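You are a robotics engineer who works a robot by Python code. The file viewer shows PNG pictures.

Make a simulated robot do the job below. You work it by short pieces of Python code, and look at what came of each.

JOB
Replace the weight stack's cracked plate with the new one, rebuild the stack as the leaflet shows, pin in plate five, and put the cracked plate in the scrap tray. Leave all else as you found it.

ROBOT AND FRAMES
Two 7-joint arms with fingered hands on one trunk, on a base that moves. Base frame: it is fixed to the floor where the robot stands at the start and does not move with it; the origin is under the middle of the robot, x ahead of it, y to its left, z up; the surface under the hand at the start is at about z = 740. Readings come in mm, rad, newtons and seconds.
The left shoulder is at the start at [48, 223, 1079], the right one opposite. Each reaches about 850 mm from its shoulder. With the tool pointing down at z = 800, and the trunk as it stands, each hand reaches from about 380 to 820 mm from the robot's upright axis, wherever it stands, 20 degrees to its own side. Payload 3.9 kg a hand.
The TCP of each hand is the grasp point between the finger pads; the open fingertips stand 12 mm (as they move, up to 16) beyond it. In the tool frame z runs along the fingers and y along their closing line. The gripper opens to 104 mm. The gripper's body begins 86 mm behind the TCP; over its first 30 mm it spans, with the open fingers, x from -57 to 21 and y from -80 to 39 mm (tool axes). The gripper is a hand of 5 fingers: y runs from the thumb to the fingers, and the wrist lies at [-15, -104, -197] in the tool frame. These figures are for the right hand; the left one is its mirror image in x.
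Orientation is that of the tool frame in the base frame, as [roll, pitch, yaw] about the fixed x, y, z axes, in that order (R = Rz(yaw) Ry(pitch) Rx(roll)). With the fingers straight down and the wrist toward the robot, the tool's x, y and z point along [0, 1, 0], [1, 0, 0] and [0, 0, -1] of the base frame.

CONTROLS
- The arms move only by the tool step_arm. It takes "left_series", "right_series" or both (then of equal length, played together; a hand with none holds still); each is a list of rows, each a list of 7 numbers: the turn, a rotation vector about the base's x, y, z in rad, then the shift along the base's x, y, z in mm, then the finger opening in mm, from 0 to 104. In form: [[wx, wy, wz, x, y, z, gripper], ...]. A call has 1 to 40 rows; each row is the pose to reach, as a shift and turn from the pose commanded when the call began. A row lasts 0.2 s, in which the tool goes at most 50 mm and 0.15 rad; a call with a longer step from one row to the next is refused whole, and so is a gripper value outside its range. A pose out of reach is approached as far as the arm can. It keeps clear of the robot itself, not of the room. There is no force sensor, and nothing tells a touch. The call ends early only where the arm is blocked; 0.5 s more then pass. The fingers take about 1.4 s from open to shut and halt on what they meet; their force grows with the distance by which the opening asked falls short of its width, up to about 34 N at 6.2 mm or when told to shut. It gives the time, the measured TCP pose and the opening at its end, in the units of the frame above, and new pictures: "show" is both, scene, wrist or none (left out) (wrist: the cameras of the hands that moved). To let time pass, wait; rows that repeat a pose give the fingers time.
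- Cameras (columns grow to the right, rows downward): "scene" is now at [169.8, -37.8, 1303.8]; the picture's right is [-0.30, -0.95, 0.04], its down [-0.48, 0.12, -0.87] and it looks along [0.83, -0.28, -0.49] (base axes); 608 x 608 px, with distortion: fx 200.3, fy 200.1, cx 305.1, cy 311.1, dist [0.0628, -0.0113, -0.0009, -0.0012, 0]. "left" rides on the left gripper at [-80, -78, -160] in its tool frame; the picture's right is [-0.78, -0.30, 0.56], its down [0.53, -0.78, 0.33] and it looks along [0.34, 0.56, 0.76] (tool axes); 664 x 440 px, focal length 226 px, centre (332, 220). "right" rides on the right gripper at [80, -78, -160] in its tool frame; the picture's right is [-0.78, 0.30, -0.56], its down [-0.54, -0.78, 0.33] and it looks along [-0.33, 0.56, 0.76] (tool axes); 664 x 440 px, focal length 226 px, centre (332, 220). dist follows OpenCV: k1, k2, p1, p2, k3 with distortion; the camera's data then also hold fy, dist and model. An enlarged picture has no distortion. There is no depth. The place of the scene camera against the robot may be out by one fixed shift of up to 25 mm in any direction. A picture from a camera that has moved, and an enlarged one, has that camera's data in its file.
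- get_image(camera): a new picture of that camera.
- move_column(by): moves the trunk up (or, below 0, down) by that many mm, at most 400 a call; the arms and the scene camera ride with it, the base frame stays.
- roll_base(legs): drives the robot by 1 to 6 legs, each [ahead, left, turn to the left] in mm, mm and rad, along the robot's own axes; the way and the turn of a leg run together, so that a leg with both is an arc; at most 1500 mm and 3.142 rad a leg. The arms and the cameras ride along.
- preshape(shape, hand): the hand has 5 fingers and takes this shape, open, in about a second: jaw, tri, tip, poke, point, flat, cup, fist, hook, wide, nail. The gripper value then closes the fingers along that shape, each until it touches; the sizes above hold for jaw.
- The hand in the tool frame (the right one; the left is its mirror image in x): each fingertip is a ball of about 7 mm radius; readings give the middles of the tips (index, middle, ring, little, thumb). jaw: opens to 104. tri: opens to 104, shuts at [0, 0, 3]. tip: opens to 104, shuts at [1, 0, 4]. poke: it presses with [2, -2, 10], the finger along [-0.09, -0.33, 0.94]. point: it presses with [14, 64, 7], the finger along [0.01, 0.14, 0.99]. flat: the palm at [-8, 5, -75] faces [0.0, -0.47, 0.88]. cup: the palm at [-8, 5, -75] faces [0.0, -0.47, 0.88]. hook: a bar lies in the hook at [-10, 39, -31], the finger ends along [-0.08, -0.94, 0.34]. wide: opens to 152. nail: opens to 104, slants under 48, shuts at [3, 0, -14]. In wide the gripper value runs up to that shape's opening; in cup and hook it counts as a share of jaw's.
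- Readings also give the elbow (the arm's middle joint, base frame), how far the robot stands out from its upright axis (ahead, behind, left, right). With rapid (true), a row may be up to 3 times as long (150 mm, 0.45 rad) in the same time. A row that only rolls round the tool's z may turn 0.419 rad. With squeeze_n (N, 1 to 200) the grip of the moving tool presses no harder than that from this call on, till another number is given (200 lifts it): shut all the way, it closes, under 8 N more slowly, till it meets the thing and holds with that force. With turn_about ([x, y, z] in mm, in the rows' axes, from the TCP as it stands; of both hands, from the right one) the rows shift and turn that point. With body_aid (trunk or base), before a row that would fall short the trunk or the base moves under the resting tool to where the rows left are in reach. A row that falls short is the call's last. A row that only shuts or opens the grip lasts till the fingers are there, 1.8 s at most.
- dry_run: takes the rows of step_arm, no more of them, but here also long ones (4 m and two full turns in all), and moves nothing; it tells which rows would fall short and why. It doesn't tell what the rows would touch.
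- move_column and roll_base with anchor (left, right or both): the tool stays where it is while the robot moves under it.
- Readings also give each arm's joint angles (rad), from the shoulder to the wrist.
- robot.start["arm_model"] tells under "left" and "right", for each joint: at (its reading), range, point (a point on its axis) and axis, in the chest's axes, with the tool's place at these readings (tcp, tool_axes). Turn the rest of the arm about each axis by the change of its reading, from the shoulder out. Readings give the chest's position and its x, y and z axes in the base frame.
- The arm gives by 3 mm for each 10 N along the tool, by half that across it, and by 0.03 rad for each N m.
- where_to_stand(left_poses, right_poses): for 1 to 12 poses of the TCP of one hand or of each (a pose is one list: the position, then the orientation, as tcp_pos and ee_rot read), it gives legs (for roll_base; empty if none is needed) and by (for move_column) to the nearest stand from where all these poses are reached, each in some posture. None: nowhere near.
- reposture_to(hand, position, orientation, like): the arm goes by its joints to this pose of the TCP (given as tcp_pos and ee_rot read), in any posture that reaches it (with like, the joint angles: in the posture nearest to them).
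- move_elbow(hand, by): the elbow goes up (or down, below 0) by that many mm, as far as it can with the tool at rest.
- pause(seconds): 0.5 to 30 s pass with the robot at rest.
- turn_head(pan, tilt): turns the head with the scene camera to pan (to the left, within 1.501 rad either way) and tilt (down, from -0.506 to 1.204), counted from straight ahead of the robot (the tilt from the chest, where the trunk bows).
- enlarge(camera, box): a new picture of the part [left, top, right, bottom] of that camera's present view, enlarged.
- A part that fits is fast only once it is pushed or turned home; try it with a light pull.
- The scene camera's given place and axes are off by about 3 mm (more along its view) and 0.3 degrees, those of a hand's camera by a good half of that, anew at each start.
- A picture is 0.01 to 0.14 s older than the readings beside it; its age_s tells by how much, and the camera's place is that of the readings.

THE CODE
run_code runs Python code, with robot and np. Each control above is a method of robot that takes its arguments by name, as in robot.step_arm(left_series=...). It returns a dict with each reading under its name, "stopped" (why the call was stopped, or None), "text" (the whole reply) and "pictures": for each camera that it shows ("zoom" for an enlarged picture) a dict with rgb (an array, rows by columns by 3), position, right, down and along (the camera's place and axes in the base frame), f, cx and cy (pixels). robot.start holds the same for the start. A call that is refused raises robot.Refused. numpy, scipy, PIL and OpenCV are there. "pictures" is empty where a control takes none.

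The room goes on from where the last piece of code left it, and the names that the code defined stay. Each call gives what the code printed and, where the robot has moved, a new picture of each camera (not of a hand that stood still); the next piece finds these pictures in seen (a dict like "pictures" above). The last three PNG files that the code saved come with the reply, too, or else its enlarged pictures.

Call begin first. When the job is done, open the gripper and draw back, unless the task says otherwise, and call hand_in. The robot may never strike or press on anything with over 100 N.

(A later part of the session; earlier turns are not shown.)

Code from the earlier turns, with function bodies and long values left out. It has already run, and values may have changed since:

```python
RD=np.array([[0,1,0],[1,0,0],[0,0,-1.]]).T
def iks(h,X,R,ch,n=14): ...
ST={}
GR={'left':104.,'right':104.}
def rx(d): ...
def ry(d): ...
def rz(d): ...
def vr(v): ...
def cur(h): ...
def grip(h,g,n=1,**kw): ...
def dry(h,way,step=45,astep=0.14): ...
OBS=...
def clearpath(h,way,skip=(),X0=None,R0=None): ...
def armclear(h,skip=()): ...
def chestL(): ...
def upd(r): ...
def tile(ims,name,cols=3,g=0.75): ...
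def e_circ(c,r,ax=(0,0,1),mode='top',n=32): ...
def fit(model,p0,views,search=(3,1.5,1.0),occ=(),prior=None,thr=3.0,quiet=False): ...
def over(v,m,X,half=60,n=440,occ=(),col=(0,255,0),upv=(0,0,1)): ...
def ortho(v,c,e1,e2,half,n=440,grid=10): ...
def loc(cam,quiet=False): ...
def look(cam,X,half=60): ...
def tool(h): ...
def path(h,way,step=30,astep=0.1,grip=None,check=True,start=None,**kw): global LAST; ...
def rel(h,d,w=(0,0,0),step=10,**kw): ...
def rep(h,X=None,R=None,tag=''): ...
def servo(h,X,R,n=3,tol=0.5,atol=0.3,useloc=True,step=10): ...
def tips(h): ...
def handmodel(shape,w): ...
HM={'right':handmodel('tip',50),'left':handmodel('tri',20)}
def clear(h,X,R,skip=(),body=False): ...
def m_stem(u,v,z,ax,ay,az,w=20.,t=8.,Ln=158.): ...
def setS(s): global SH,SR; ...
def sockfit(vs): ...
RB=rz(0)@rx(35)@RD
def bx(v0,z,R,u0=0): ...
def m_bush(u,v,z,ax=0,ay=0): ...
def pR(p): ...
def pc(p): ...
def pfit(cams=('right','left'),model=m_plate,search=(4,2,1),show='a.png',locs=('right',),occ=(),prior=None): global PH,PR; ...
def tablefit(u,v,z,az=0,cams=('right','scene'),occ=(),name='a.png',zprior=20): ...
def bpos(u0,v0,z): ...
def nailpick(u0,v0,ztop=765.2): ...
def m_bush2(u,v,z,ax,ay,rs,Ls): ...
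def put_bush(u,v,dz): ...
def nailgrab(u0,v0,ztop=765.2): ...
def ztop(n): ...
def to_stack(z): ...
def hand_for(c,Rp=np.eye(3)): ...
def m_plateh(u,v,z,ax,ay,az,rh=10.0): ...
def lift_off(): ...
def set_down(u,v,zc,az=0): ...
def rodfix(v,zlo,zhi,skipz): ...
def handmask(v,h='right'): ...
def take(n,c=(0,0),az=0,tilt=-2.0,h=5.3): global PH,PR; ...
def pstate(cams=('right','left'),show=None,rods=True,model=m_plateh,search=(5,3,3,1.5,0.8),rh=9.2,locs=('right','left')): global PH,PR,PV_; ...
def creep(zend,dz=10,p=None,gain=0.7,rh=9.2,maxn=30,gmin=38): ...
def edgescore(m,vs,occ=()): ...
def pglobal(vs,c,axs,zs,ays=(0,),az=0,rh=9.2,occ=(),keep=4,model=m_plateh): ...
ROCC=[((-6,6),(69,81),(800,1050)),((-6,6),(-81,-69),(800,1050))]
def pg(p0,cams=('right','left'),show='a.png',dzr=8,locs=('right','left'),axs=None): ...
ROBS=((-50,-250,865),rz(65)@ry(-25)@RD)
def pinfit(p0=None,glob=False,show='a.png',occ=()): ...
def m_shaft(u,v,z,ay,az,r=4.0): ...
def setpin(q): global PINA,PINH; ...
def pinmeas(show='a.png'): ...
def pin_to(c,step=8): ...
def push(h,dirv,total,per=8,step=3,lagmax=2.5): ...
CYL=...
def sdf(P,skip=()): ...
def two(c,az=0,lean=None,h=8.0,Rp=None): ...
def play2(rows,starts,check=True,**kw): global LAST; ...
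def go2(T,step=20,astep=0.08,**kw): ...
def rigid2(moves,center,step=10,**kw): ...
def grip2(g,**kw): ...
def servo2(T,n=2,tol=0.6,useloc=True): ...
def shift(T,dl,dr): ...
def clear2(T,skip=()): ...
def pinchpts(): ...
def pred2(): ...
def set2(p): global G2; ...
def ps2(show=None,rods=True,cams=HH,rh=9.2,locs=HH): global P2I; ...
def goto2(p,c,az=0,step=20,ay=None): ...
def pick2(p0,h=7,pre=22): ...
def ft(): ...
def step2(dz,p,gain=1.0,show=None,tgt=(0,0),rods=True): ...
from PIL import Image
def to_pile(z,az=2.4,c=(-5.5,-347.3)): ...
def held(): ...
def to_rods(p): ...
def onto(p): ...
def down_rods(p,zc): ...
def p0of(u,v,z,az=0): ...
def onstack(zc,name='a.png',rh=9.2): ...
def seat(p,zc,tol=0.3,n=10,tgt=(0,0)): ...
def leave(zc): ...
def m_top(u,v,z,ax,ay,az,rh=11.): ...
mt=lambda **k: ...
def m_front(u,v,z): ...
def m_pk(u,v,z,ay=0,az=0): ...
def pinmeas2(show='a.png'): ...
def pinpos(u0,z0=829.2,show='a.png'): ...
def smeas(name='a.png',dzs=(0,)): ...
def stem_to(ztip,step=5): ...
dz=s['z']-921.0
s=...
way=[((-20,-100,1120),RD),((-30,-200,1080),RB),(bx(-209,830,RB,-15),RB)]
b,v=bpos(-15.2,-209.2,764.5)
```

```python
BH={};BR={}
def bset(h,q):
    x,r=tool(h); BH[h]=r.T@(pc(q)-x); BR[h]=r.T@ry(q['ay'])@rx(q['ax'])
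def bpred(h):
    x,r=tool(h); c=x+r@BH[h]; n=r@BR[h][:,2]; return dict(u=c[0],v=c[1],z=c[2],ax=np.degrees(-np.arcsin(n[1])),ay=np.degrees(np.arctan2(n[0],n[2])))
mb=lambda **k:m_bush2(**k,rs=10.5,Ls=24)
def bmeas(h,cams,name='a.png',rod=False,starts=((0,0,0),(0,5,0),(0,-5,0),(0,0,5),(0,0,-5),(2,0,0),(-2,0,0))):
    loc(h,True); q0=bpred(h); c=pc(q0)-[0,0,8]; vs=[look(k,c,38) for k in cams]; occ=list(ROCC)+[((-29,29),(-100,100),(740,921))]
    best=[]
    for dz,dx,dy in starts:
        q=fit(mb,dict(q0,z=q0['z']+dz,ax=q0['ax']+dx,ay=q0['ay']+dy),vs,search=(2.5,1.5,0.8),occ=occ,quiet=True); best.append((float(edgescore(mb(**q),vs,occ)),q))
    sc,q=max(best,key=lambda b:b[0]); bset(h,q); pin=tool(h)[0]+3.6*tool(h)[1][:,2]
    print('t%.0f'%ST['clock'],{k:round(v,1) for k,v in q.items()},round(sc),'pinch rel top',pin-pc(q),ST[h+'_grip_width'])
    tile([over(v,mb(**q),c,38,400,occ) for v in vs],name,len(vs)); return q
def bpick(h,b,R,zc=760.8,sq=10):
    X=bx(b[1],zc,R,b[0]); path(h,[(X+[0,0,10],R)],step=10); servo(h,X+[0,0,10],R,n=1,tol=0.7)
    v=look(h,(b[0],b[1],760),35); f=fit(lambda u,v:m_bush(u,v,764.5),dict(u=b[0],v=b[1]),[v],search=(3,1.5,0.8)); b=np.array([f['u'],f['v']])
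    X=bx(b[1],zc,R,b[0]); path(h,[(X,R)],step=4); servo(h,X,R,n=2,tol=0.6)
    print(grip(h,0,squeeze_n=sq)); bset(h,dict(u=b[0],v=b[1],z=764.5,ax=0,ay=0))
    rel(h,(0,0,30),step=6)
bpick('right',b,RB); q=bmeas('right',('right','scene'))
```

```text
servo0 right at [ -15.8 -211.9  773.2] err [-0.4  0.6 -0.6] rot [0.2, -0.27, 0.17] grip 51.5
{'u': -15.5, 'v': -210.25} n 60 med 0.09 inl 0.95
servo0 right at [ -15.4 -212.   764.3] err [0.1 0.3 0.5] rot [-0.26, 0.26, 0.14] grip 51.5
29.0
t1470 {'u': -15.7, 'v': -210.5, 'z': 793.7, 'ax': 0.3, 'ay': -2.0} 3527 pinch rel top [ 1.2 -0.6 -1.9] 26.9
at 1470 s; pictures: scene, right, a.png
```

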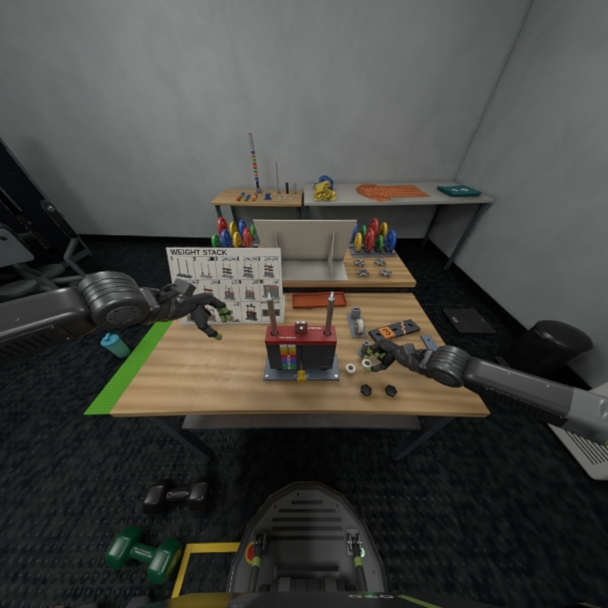

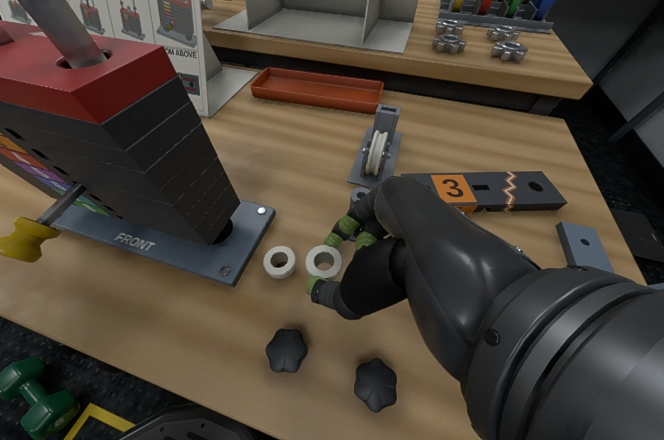

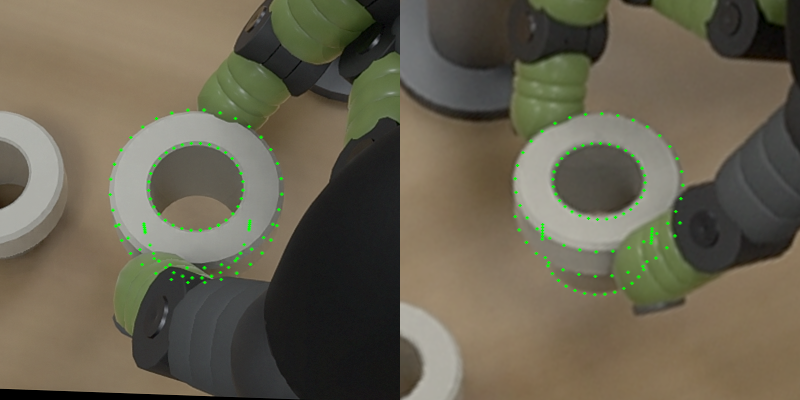

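```python
def bto(h,c,step=8,yaw=None,way=()):
    x,r=tool(h); n=r@BR[h][:,2]; w=np.cross(n,[0,0,1.]); R=vr(w)@r
    if yaw is not None: R=rz(yaw)@R
    X=np.array(c,float)-R@BH[h]; return path(h,list(way)+[(X,R)],step=step,astep=0.06)
x,r=tool('left'); path('left',[((-10,130,1110),r)],step=30); loc('left')
OBS.pop('bR',None); CYL.pop('bR',None)
way=[(bx(-200,1000,RB,-15),RB),(bx(-140,1115,RB,-5),RB)]
print(clearpath('right',way)); path('right',way,step=30)
bto('right',(0,-75,1100),step=15)
q=bmeas('right',('right','scene','left'))
```

```text
loc left n 118 e 0.31 sd [0.1 0.2 0.1] tcp [ -11.1  129.4 1109.2] vs reading [-1.3  0.7  0.2]
(20, 'tube', (1, 38, -10))
t1476 {'u': 0.3, 'v': -76.1, 'z': 1098.7, 'ax': -1.1, 'ay': -1.4} 4614 pinch rel top [ 1.8 -0.3 -2.9] 27.7
at 1476 s; pictures: scene, right, left, a.png
```

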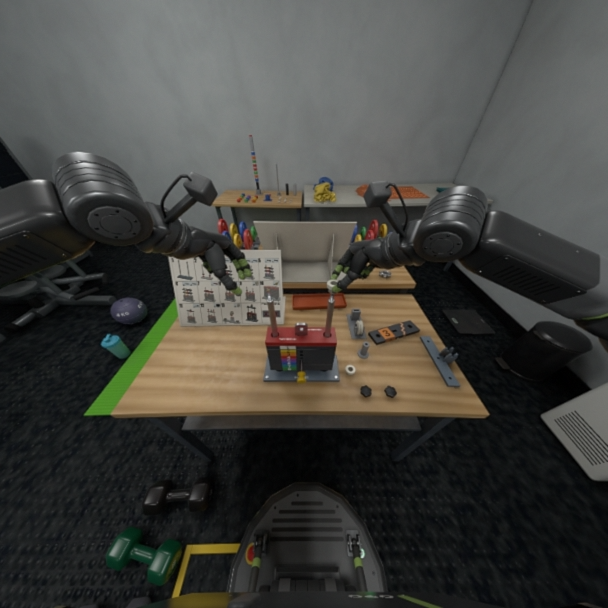

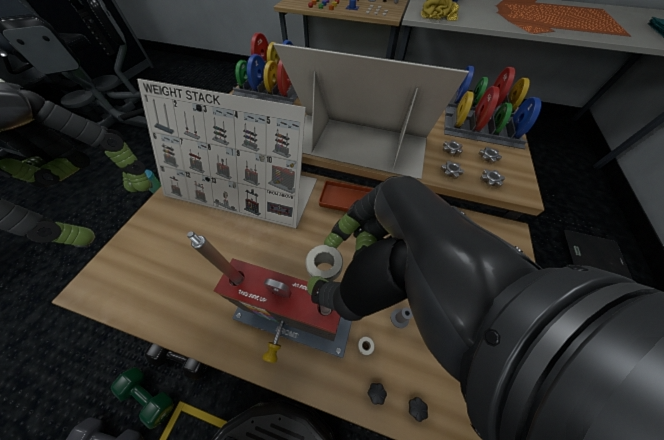

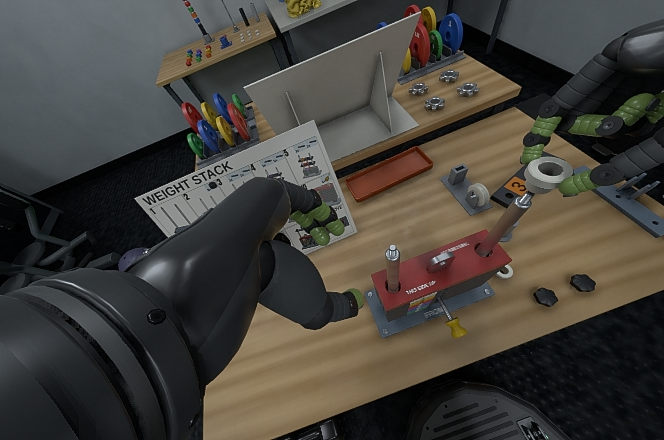

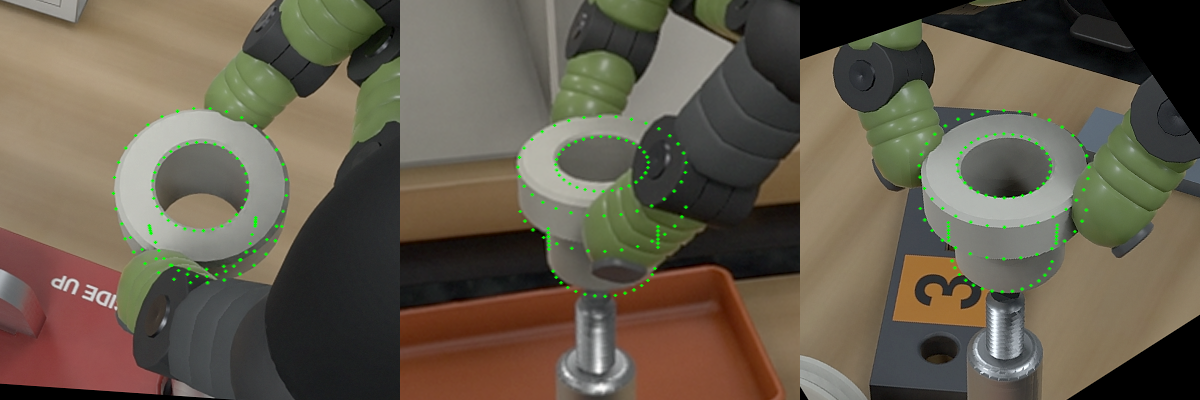

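```python
def bstep(h,q,v0,z,cams,step=4,gain=1.0,tilt=True):
    x,r=cur(h); d=np.array([(0-q['u'])*gain,(v0-q['v'])*gain,0]); w=np.radians([-q['ax'],-q['ay'],0])*(0.7 if tilt else 0); Q=vr(w); c=x+(pc(q)-tool(h)[0])
    X1=c+Q@(x-c)+d; dz=z-q['z']
    path(h,[(X1+[0,0,np.sign(dz)*min(2,abs(dz))],Q@r),(X1+[0,0,dz],Q@r)],step=step,start=(x,r))
    q2=bmeas(h,cams,starts=((0,0,0),(2,0,0),(0,3,0),(0,-3,0))); return q2,q2['z']-z
C3=('right','scene','left')
q,lag=bstep('right',q,-75,1079,C3)
for i in range(2):
    if max(abs(q['u']),abs(q['v']+75))<0.6: break
    q,lag=bstep('right',q,-75,1077,C3)
q,lag=bstep('right',q,-75,1064,C3,step=2.5); print(lag)
```

```text
t1478 {'u': 1.4, 'v': -75.2, 'z': 1078.5, 'ax': 0.3, 'ay': 2.2} 5148 pinch rel top [ 0.5 -0.3 -3.2] 27.7
t1478 {'u': 0.6, 'v': -74.9, 'z': 1076.9, 'ax': 0.3, 'ay': 1.3} 4970 pinch rel top [ 0.5 -0.2 -3. ] 27.7
t1480 {'u': 0.7, 'v': -75.8, 'z': 1064.9, 'ax': 2.1, 'ay': 0.3} 4985 pinch rel top [ 0.5 -0.1 -3.2] 27.7
0.9141500584551068
at 1480 s; pictures: scene, right, a.png
```

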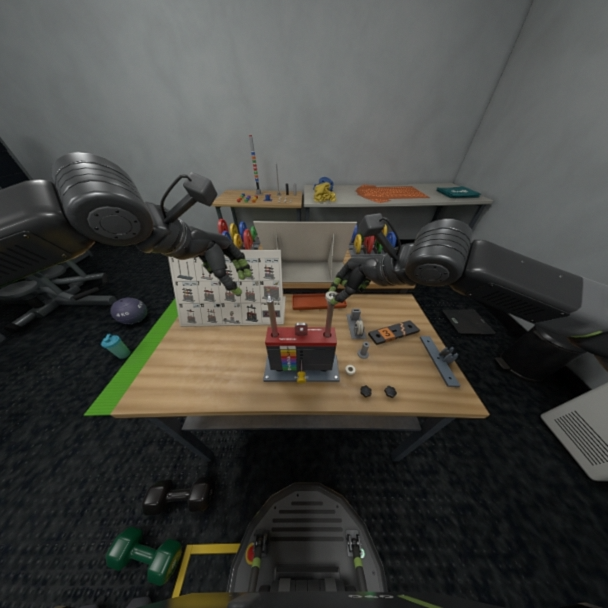

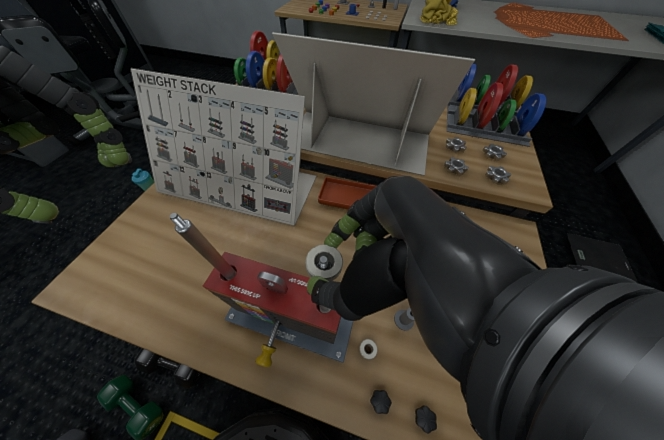

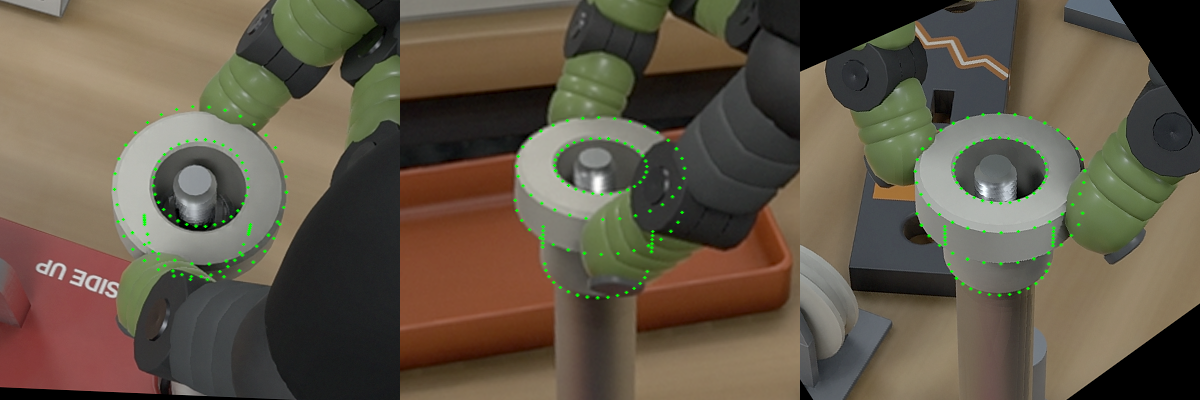

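```python
for z in (1040,1010,980,950):
    q,lag=bstep('right',q,-75,z,C3,step=6,gain=0.8,tilt=False)
    if lag>2.5 or ST['right_grip_width']<20: print('lag',lag); break
x,r=tool('left'); path('left',[((-10,150,1000),r)],step=30); loc('left')
q=bmeas('right',C3); rep('right')
```

```text
t1481 {'u': 0.4, 'v': -74.7, 'z': 1040.1, 'ax': -0.5, 'ay': -0.4} 4103 pinch rel top [ 0.1 -0.4 -3.4] 27.4
t1483 {'u': 0.5, 'v': -74.7, 'z': 1009.6, 'ax': -0.8, 'ay': -0.4} 3829 pinch rel top [-0.6 -0.3 -3.3] 27.4
t1484 {'u': 0.6, 'v': -75.0, 'z': 981.2, 'ax': 0.6, 'ay': -0.8} 3919 pinch rel top [-0.7 -0.4 -3.5] 27.4
t1486 {'u': 0.4, 'v': -74.9, 'z': 950.4, 'ax': 1.0, 'ay': -0.4} 4008 pinch rel top [-0.9 -0.  -3.2] 27.4
loc left n 127 e 0.43 sd [0.1 0.2 0.1] tcp [ -12.7  151.3 1000.5] vs reading [-1.4  0.1 -0.7]
t1488 {'u': -0.8, 'v': -74.7, 'z': 949.6, 'ax': -0.1, 'ay': -0.9} 3917 pinch rel top [ 0.1 -0.3 -3.9] 27.8
 right at [ -0.7 -77.1 948.7]  rot [34.61, 0.72, -0.41] grip 27.8
at 1488 s; pictures: scene, right, left, a.png
```

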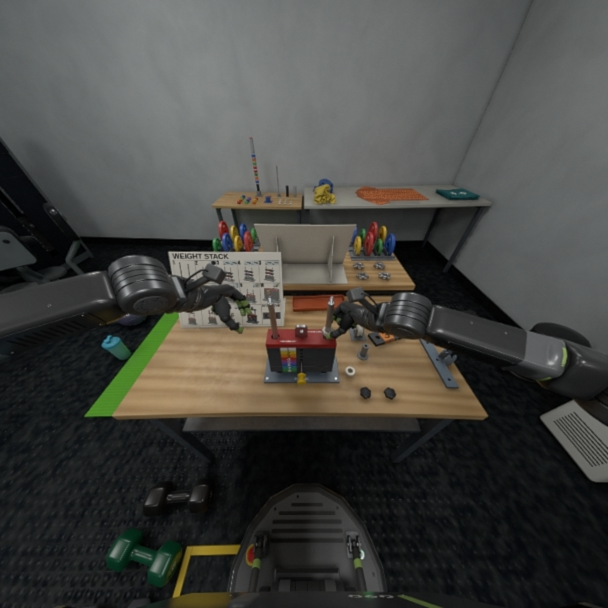

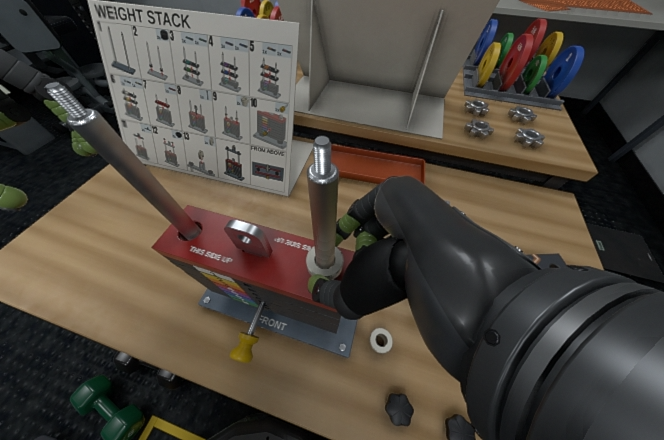

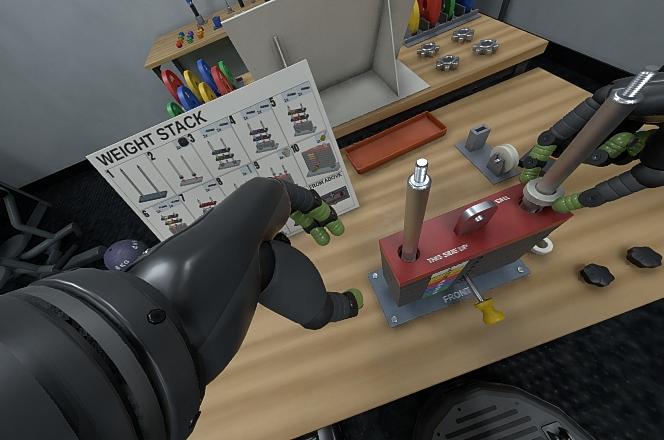

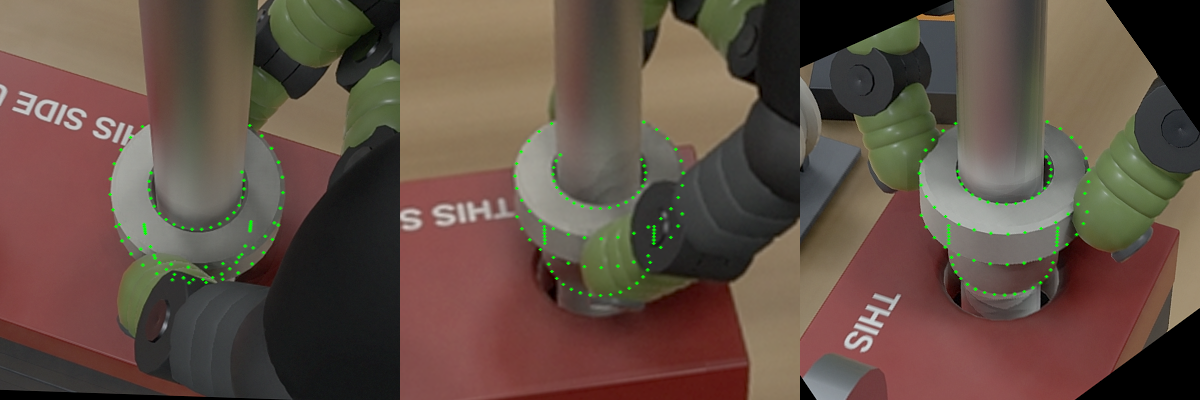

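```python
def bseatmeas(v0,z0,cams=C3,name='a.png',locs=('right',)):
    for h in locs: loc(h,True)
    c=np.array([0,v0,z0-3]); vs=[look(k,c,30) for k in cams]; occ=list(ROCC)+[((-29,29),(-100,100),(740,920.5))]
    m=lambda u,v,z:[e_circ((u,v,z-0.8),15.94),e_circ((u,v,z-8.45),15.94,mode='near'),e_circ((u,v,z),8.7,mode='hole')]; best=[]
    for dz in (-4,-2,0,2,4):
        q=fit(m,dict(u=0,v=v0,z=z0+dz),vs,search=(1.5,0.8),occ=occ,quiet=True,prior=dict(u=.5,v=.5)); best.append((float(edgescore(m(**q),vs,occ)),q))
    sc,q=max(best,key=lambda b:b[0]); print('bushing',{k:round(v,2) for k,v in q.items()},round(sc))
    tile([over(v,m(**q),c,30,420,occ) for v in vs],name,len(vs)); return q
q,lag=bstep('right',q,-75,941,C3,step=2.5,tilt=False); print(lag)
if lag<2:
    q,lag=bstep('right',q,-75,935.5,C3,step=2,tilt=False); print(lag)
grip('right',48); rel('right',(0,0,20),step=6)
qb=bseatmeas(-75,933)
```

```text
t1489 {'u': -0.8, 'v': -75.1, 'z': 942.3, 'ax': -0.5, 'ay': 1.2} 3554 pinch rel top [ 0.9 -0.3 -5.2] 27.8
1.2573081050375094
t1490 {'u': -0.7, 'v': -74.9, 'z': 935.1, 'ax': 0.6, 'ay': 0.4} 3549 pinch rel top [ 1.2 -0.1 -4.4] 27.8
-0.3738031448441461
bushing {'u': -0.48, 'v': -75.02, 'z': 931.03} 3801
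at 1494 s; pictures: scene, right, a.png
```

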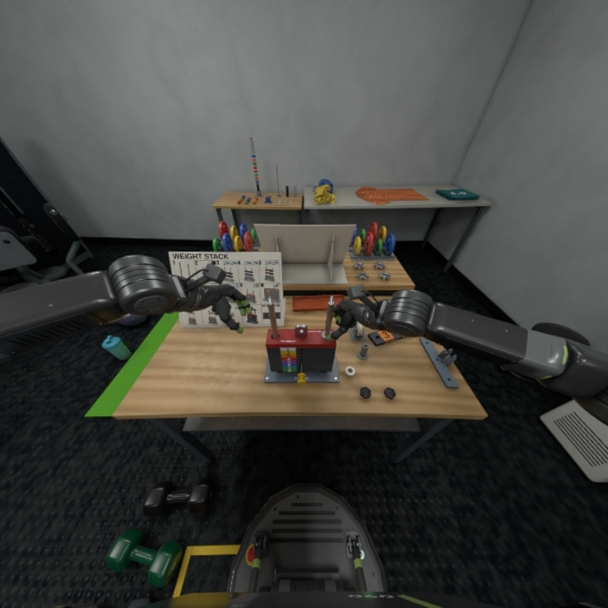

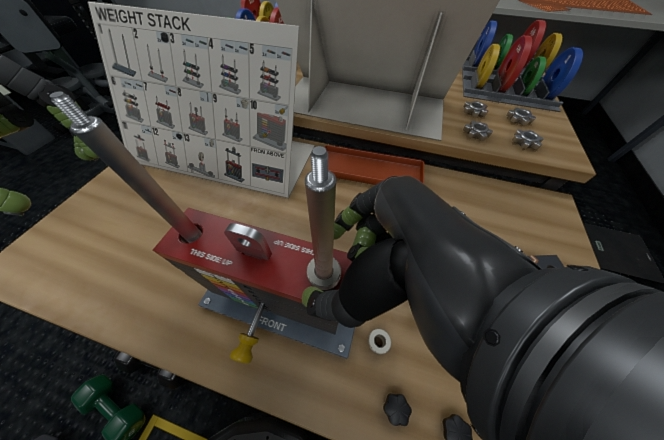

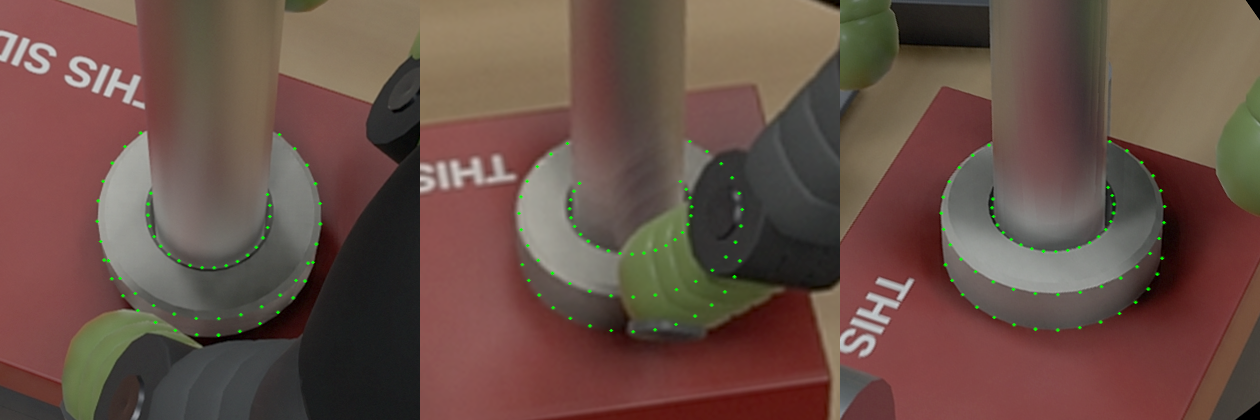

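```python
def bpress(h,v0,R,zs=(941,938,935.5,933)):
    servo(h,bx(v0,949,R),R,n=1,tol=0.8); print(grip(h,12,squeeze_n=5))
    x0,_=cur(h); zc0=(tool(h)[0]+3.6*R[:,2])[2]; last=zc0
    for z in zs:
        rel(h,(0,0,z-last),step=1.5); last=z; loc(h,True); zc=(tool(h)[0]+3.6*R[:,2]); print('  aim',z,'at',zc,ST[h+'_grip_width'])
        if zc[2]-z>5.5: break
    rel(h,(0,0,12),step=3); grip(h,50); rel(h,(0,0,15),step=6)
bpress('right',-75,RB)
qb=bseatmeas(-75,930)
```

```text
servo1 right at [  0.  -76.3 952.3] err [0.  0.7 0.4] rot [0.07, -0.05, -0.13] grip 48.5
15.8
  aim 941 at [  0.4 -73.7 943. ] 16.6
  aim 938 at [  0.3 -73.6 940.7] 16.6
  aim 935.5 at [ -0.  -73.6 938.4] 16.6
  aim 933 at [  0.2 -73.5 938.3] 17.1
bushing {'u': -0.41, 'v': -74.4, 'z': 931.1} 3820
at 1503 s; pictures: scene, right, a.png
```

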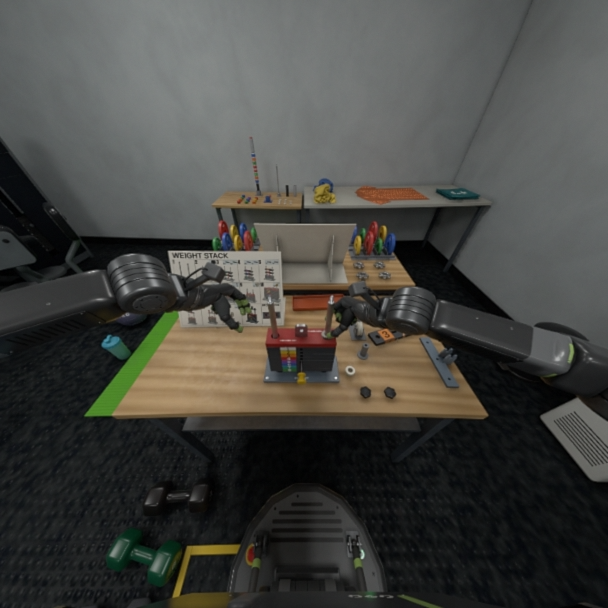

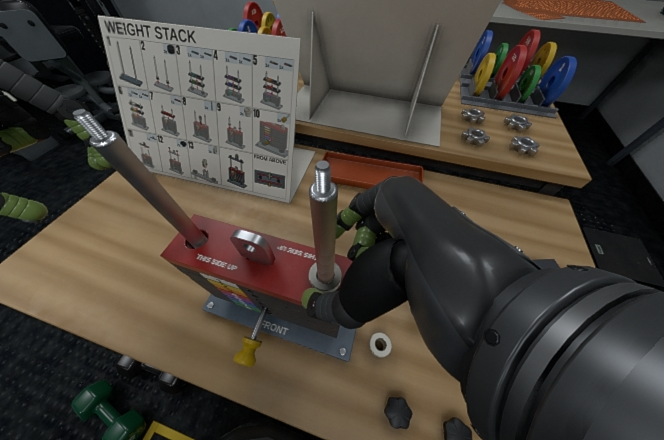

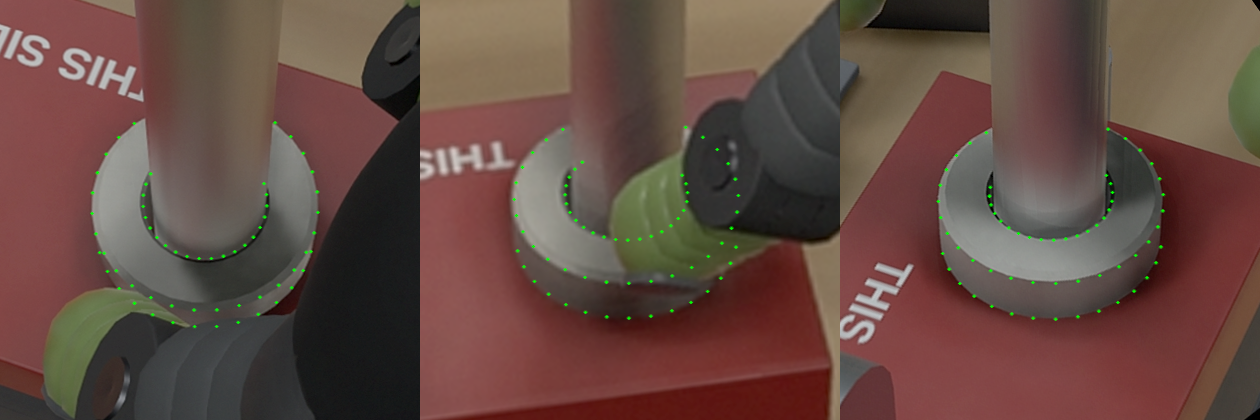

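```python
def bpress(h,v0,R,zs=(938,935,933,931,929),maxlag=9,dv=0):
    servo(h,bx(v0+dv,948,R),R,n=1,tol=0.8); print(grip(h,12,squeeze_n=5))
    zc0=(tool(h)[0]+3.6*R[:,2])[2]; last=zc0
    for z in zs:
        rel(h,(0,0,z-last),step=1.5); last=z; loc(h,True); zc=(tool(h)[0]+3.6*R[:,2]); tp=tips(h)[[0,4]]
        print('  aim',z,'at',zc,ST[h+'_grip_width'],'tips',tp.round(1).tolist())
        if zc[2]-z>maxlag: break
    qb=bseatmeas(v0,930,name='b.png',locs=())
    rel(h,(0,0,945-last),step=3); grip(h,50); rel(h,(0,0,15),step=6)
bpress('right',-75,RB,dv=-0.7)
qb=bseatmeas(-75,930)
```

```text
servo1 right at [ -0.  -77.9 950.7] err [-0.  -0.1 -0.2] rot [0.07, -0.0, -0.13] grip 49.0
13.9
  aim 938 at [  0.3 -75.8 940.9] 14.9 tips [[13.9, -75.8, 941.2], [-13.4, -75.8, 942.7]]
  aim 935 at [  0.2 -75.2 938.6] 16.9 tips [[13.7, -75.3, 938.9], [-13.5, -75.3, 940.4]]
  aim 933 at [  0.1 -75.3 938.5] 17.5 tips [[13.9, -73.8, 938.2], [-13.6, -75.4, 940.3]]
  aim 931 at [  0.3 -75.4 938.3] 17.6 tips [[14.0, -73.9, 938.0], [-13.4, -75.5, 940.1]]
  aim 929 at [  0.2 -75.6 938.2] 17.8 tips [[12.5, -74.9, 939.8], [-13.4, -75.6, 940.0]]
bushing {'u': -0.11, 'v': -74.29, 'z': 931.08} 2942
bushing {'u': 0.47, 'v': -74.53, 'z': 930.99} 3217
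at 1515 s; pictures: scene, b.png, a.png
```

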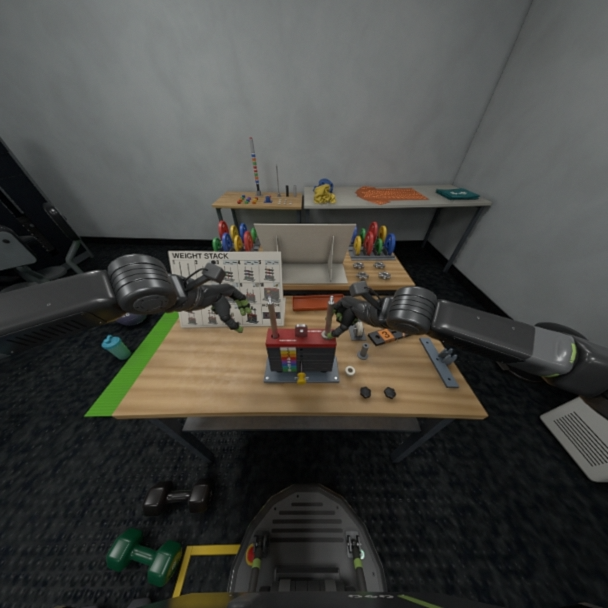

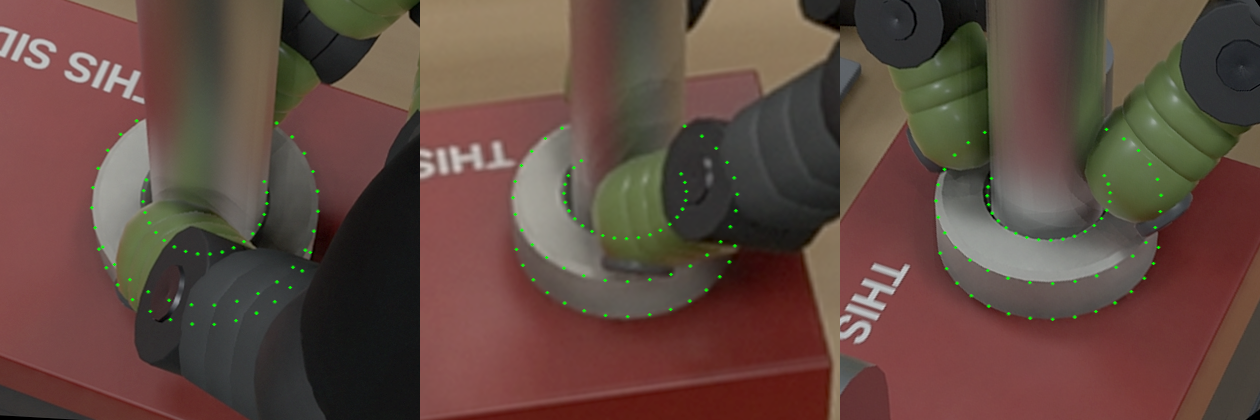

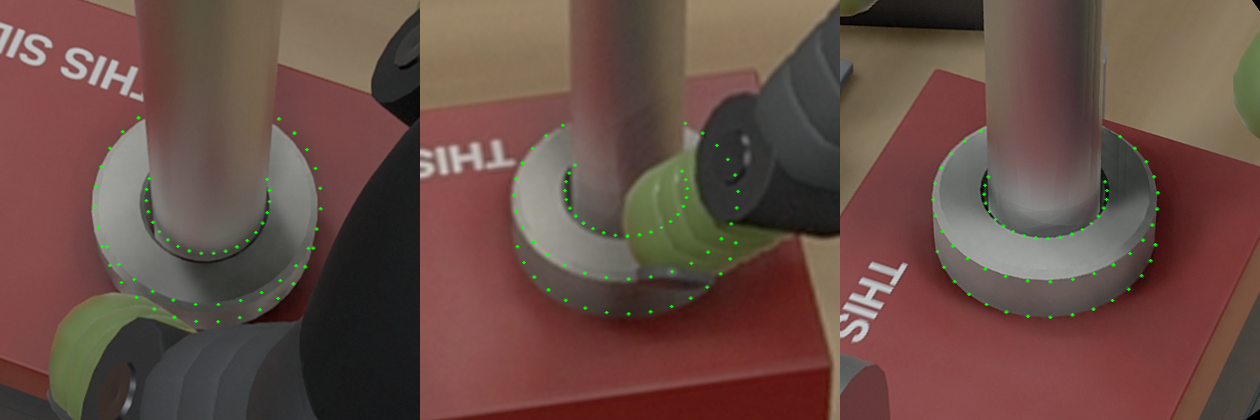

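```python
def bpull(h,v0,R,sq=3):
    grip(h,44); path(h,[(bx(v0,936,R),R)],step=5); servo(h,bx(v0,930.8,R),R,n=2,tol=0.6)
    print('width',grip(h,0,squeeze_n=sq)); z0=tool(h)[0][2]; q0=bseatmeas(v0,931,name='b.png',locs=(h,))
    rel(h,(0,0,3),step=1); loc(h,True); print('hand rose',tool(h)[0][2]-z0,ST[h+'_grip_width'])
    q1=bseatmeas(v0,931.5,name='b.png',locs=()); return q0,q1
q0,q1=bpull('right',-75,RB)
```

```text
servo1 right at [ -0.4 -77.6 933.8] err [-0.4 -0.6  0.1] rot [-0.0, 0.09, -0.11] grip 42.3
width 27.9
bushing {'u': 0.21, 'v': -74.19, 'z': 931.59} 3185
hand rose 0.6649168745140059 28.1
bushing {'u': -0.3, 'v': -74.54, 'z': 930.2} 2944
at 1521 s; pictures: scene, right, b.png
```

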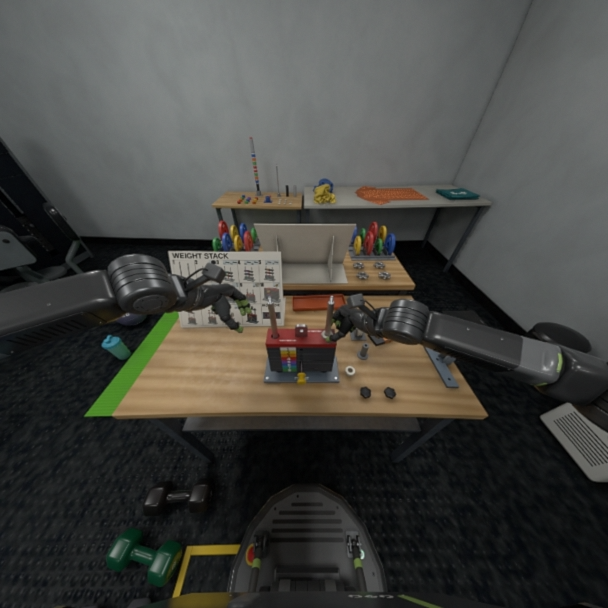

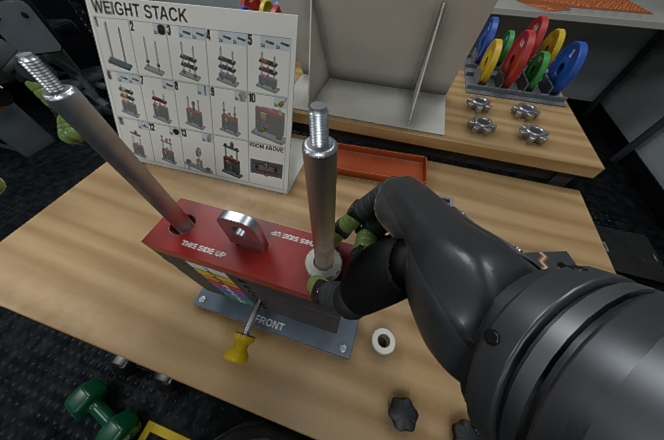

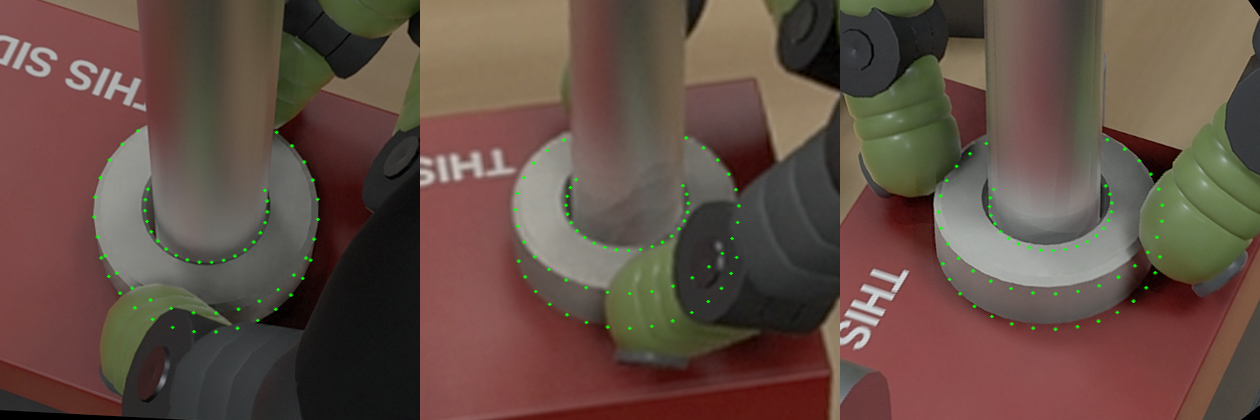

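```python
z0=tool('right')[0][2]
for i in range(2):
    rel('right',(0,0,2),step=1); loc('right',True); print('hand rose',tool('right')[0][2]-z0,ST['right_grip_width'])
    q1=bseatmeas(-75,932,name='b.png',locs=())
```

```text
hand rose 4.33570688974703 24.3
bushing {'u': 0.01, 'v': -74.31, 'z': 931.33} 2660
hand rose 5.23981268880982 25.1
bushing {'u': 0.3, 'v': -74.64, 'z': 930.97} 2827
at 1523 s; pictures: scene, right, b.png
```

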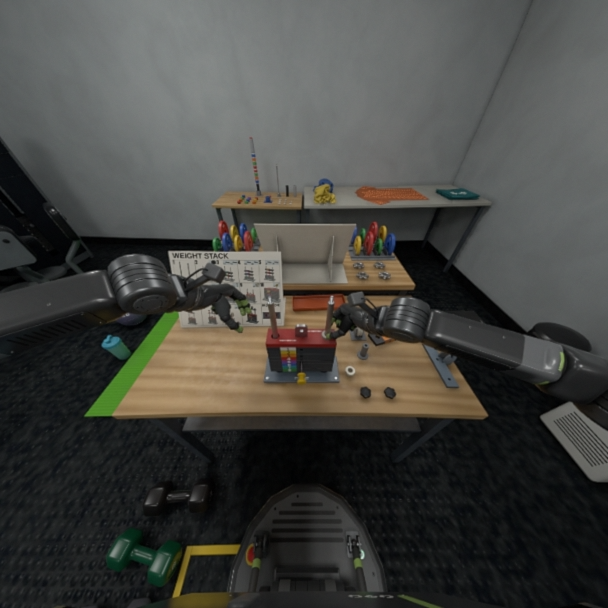

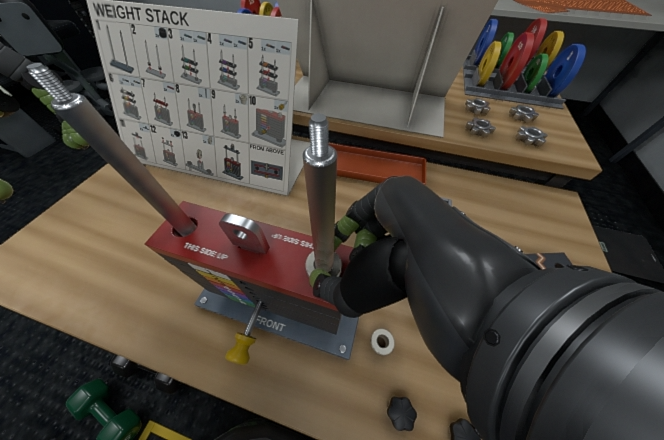

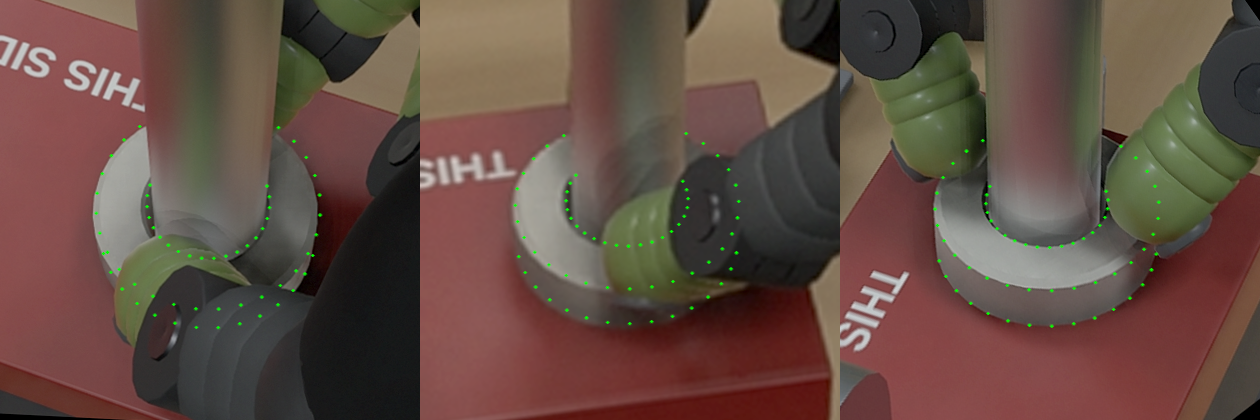

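```python
grip('right',50); rel('right',(0,0,12),step=6)
Xo=np.array([-50,-250,812.]); way=[(bx(-130,965,RB),RB),((-30,-220,930),RB),((-50,-260,860),ROBS[1]),(Xo,ROBS[1])]
print(clearpath('right',way[1:],X0=way[0][0],R0=RB)); path('right',way,step=25); print(armclear('right'))
loc('right'); X=np.array([0,-75,925.]); v=look('right',X,25); print(v['C'])
e=X-v['C']; e[2]=0; e/=np.linalg.norm(e); e1=np.array([e[1],-e[0],0])
im=ortho(v,X-e*15.9+[0,0,-4],e1,(0,0,1),22,n=880,grid=5)
Image.fromarray(im).save('a.png')
```

```text
(26, 'kL', (0, -33, 4))
(151, 'table')
loc right n 14 e 0.74 sd [0.5 0.4 0.4] tcp [ -51.7 -248.6  811.9] vs reading [ 0.1 -0.5 -0.3]
[-183.3 -341.5  923.4]
at 1530 s; pictures: scene, right, a.png
```

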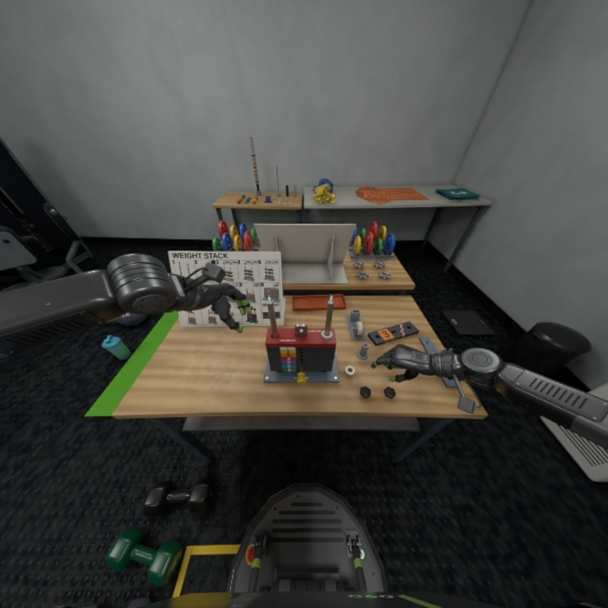

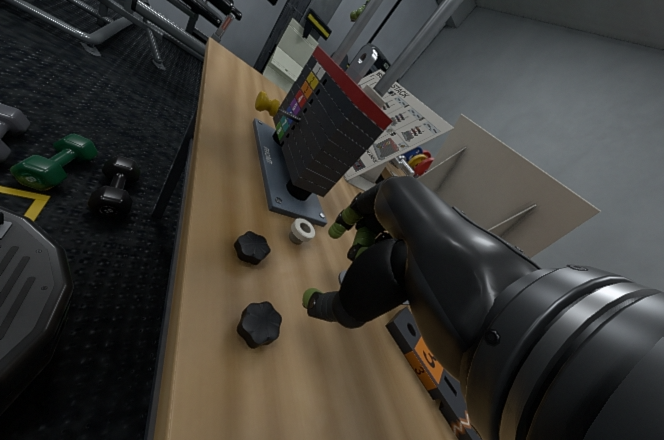

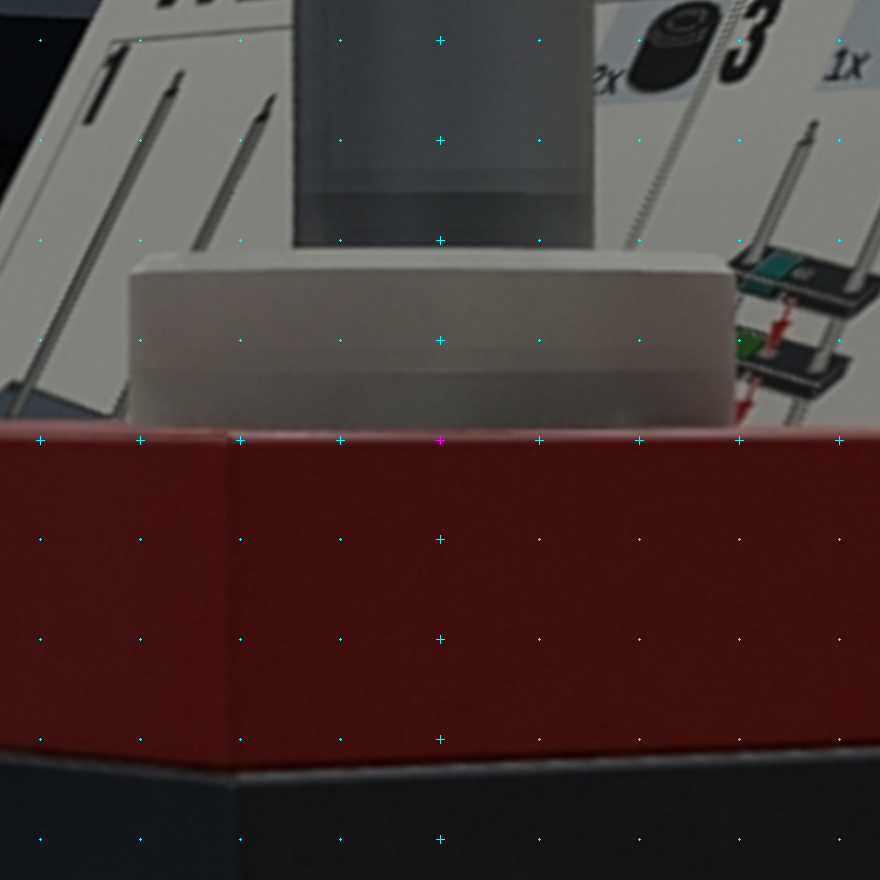

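```python
for w in (28,40):
    HM['right']=handmodel('tip',w)
    for yaw in (-70,-55,-30,0,15,25,35):
        R=rz(yaw)@RB; print(w,yaw,[(z,)+clear('right',bx(75,z,R),R,skip=('stack','rodL'))[:2] for z in (965,955,945,938,932)])
HM['right']=handmodel('tip',50)
```

```text
28 -70 [(965, 23, 'eye'), (955, 17, 'eye'), (945, 11, 'eye'), (938, 8, 'eye'), (932, 8, 'eye')]
28 -55 [(965, 19, 'eye'), (955, 11, 'eye'), (945, 5, 'eye'), (938, 4, 'eye'), (932, 4, 'eye')]
28 -30 [(965, 10, 'eye'), (955, 0, 'eye'), (945, -9, 'eye'), (938, -9, 'eye'), (932, -9, 'eye')]
28 0 [(965, 10, 'eye'), (955, 0, 'eye'), (945, -8, 'eye'), (938, -8, 'eye'), (932, -8, 'eye')]
28 15 [(965, 7, 'rodR'), (955, 7, 'rodR'), (945, 4, 'eye'), (938, 0, 'eye'), (932, -3, 'eye')]
28 25 [(965, -6, 'rodR'), (955, -11, 'rodR'), (945, -15, 'rodR'), (938, -16, 'rodR'), (932, -16, 'rodR')]
28 35 [(965, -12, 'rodR'), (955, -21, 'rodR'), (945, -30, 'rodR'), (938, -33, 'rodR'), (932, -33, 'rodR')]
40 -70 [(965, 19, 'eye'), (955, 15, 'eye'), (945, 11, 'eye'), (938, 8, 'eye'), (932, 8, 'eye')]
40 -55 [(965, 19, 'eye'), (955, 11, 'eye'), (945, 5, 'eye'), (938, 4, 'eye'), (932, 4, 'eye')]
40 -30 [(965, 10, 'eye'), (955, 0, 'eye'), (945, -9, 'eye'), (938, -9, 'eye'), (932, -9, 'eye')]
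40 0 [(965, 10, 'eye'), (955, 0, 'eye'), (945, -8, 'eye'), (938, -8, 'eye'), (932, -8, 'eye')]
40 15 [(965, 7, 'rodR'), (955, 7, 'rodR'), (945, 4, 'eye'), (938, 0, 'eye'), (932, -3, 'eye')]
40 25 [(965, -6, 'rodR'), (955, -11, 'rodR'), (945, -15, 'rodR'), (938, -16, 'rodR'), (932, -16, 'rodR')]
40 35 [(965, -12, 'rodR'), (955, -21, 'rodR'), (945, -30, 'rodR'), (938, -33, 'rodR'), (932, -33, 'rodR')]
at 1530 s; pictures: none, as the robot has not moved
```

```python
x,r=tool('left'); path('left',[((0,330,1020),r)],step=30)
way=[((-50,-250,870),ROBS[1]),(bx(-190,850,RB,-17),RB),(bx(-161.4,790,RB,-17),RB)]
print(clearpath('right',way)); path('right',way,step=25)
print(clear('right',bx(-161.4,760.5,RB,-17),RB,skip=('bL',)))
loc('right'); b,v=bpos(-17,-161.4,764.5)
bpick('right',b,RB); q=bmeas('right',('right','scene')); OBS.pop('bL',None); CYL.pop('bL',None)
R70=rz(-70)@RB
wayB=[(bx(-170,1000,RB,-17),RB),(bx(-140,1120,RB,-17),RB),(bx(-30,1125,rz(-35)@RB,-10),rz(-35)@RB),(bx(75,1110,R70),R70)]
HM['right']=handmodel('tip',28)
print(clearpath('right',wayB)); dry('right',wayB+[(bx(75,932,R70),R70)])
```

```text
(22, 'bL', (0, -32, 4))
(13, 'table', (0, -32, 4))
loc right n 13 e 0.75 sd [0.2 0.2 0.3] tcp [ -15.4 -164.3  794.4] vs reading [-0.5 -0.7 -0. ]
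{'u': -15.96, 'v': -162.94} n 60 med 0.09 inl 0.95
servo1 right at [ -16.4 -165.5  774. ] err [-0.4 -0.5  0.2] rot [0.03, 0.03, -0.12] grip 50.0
{'u': -15.74, 'v': -162.52} n 61 med 0.10 inl 0.93
servo2 right at [ -16.3 -165.   763.4] err [-0.6 -0.4 -0.3] rot [-0.1, -0.26, -0.12] grip 50.0
26.7
t1545 {'u': -18.8, 'v': -162.1, 'z': 795.4, 'ax': 2.6, 'ay': -2.1} 3380 pinch rel top [ 1.7 -1.4 -4.1] 26.7
(34, 'tube', (-30, 30, -42))
every row is in reach
right fingertips at the last pose, as now bent (base frame): [[566.0, -147.0, 931.0], [524.0, -124.0, 977.0], [507.0, -120.0, 973.0], [494.0, -120.0, 971.0], [567.0, -105.0, 932.0]]
at 1545 s; pictures: scene, right, left, a.png
```

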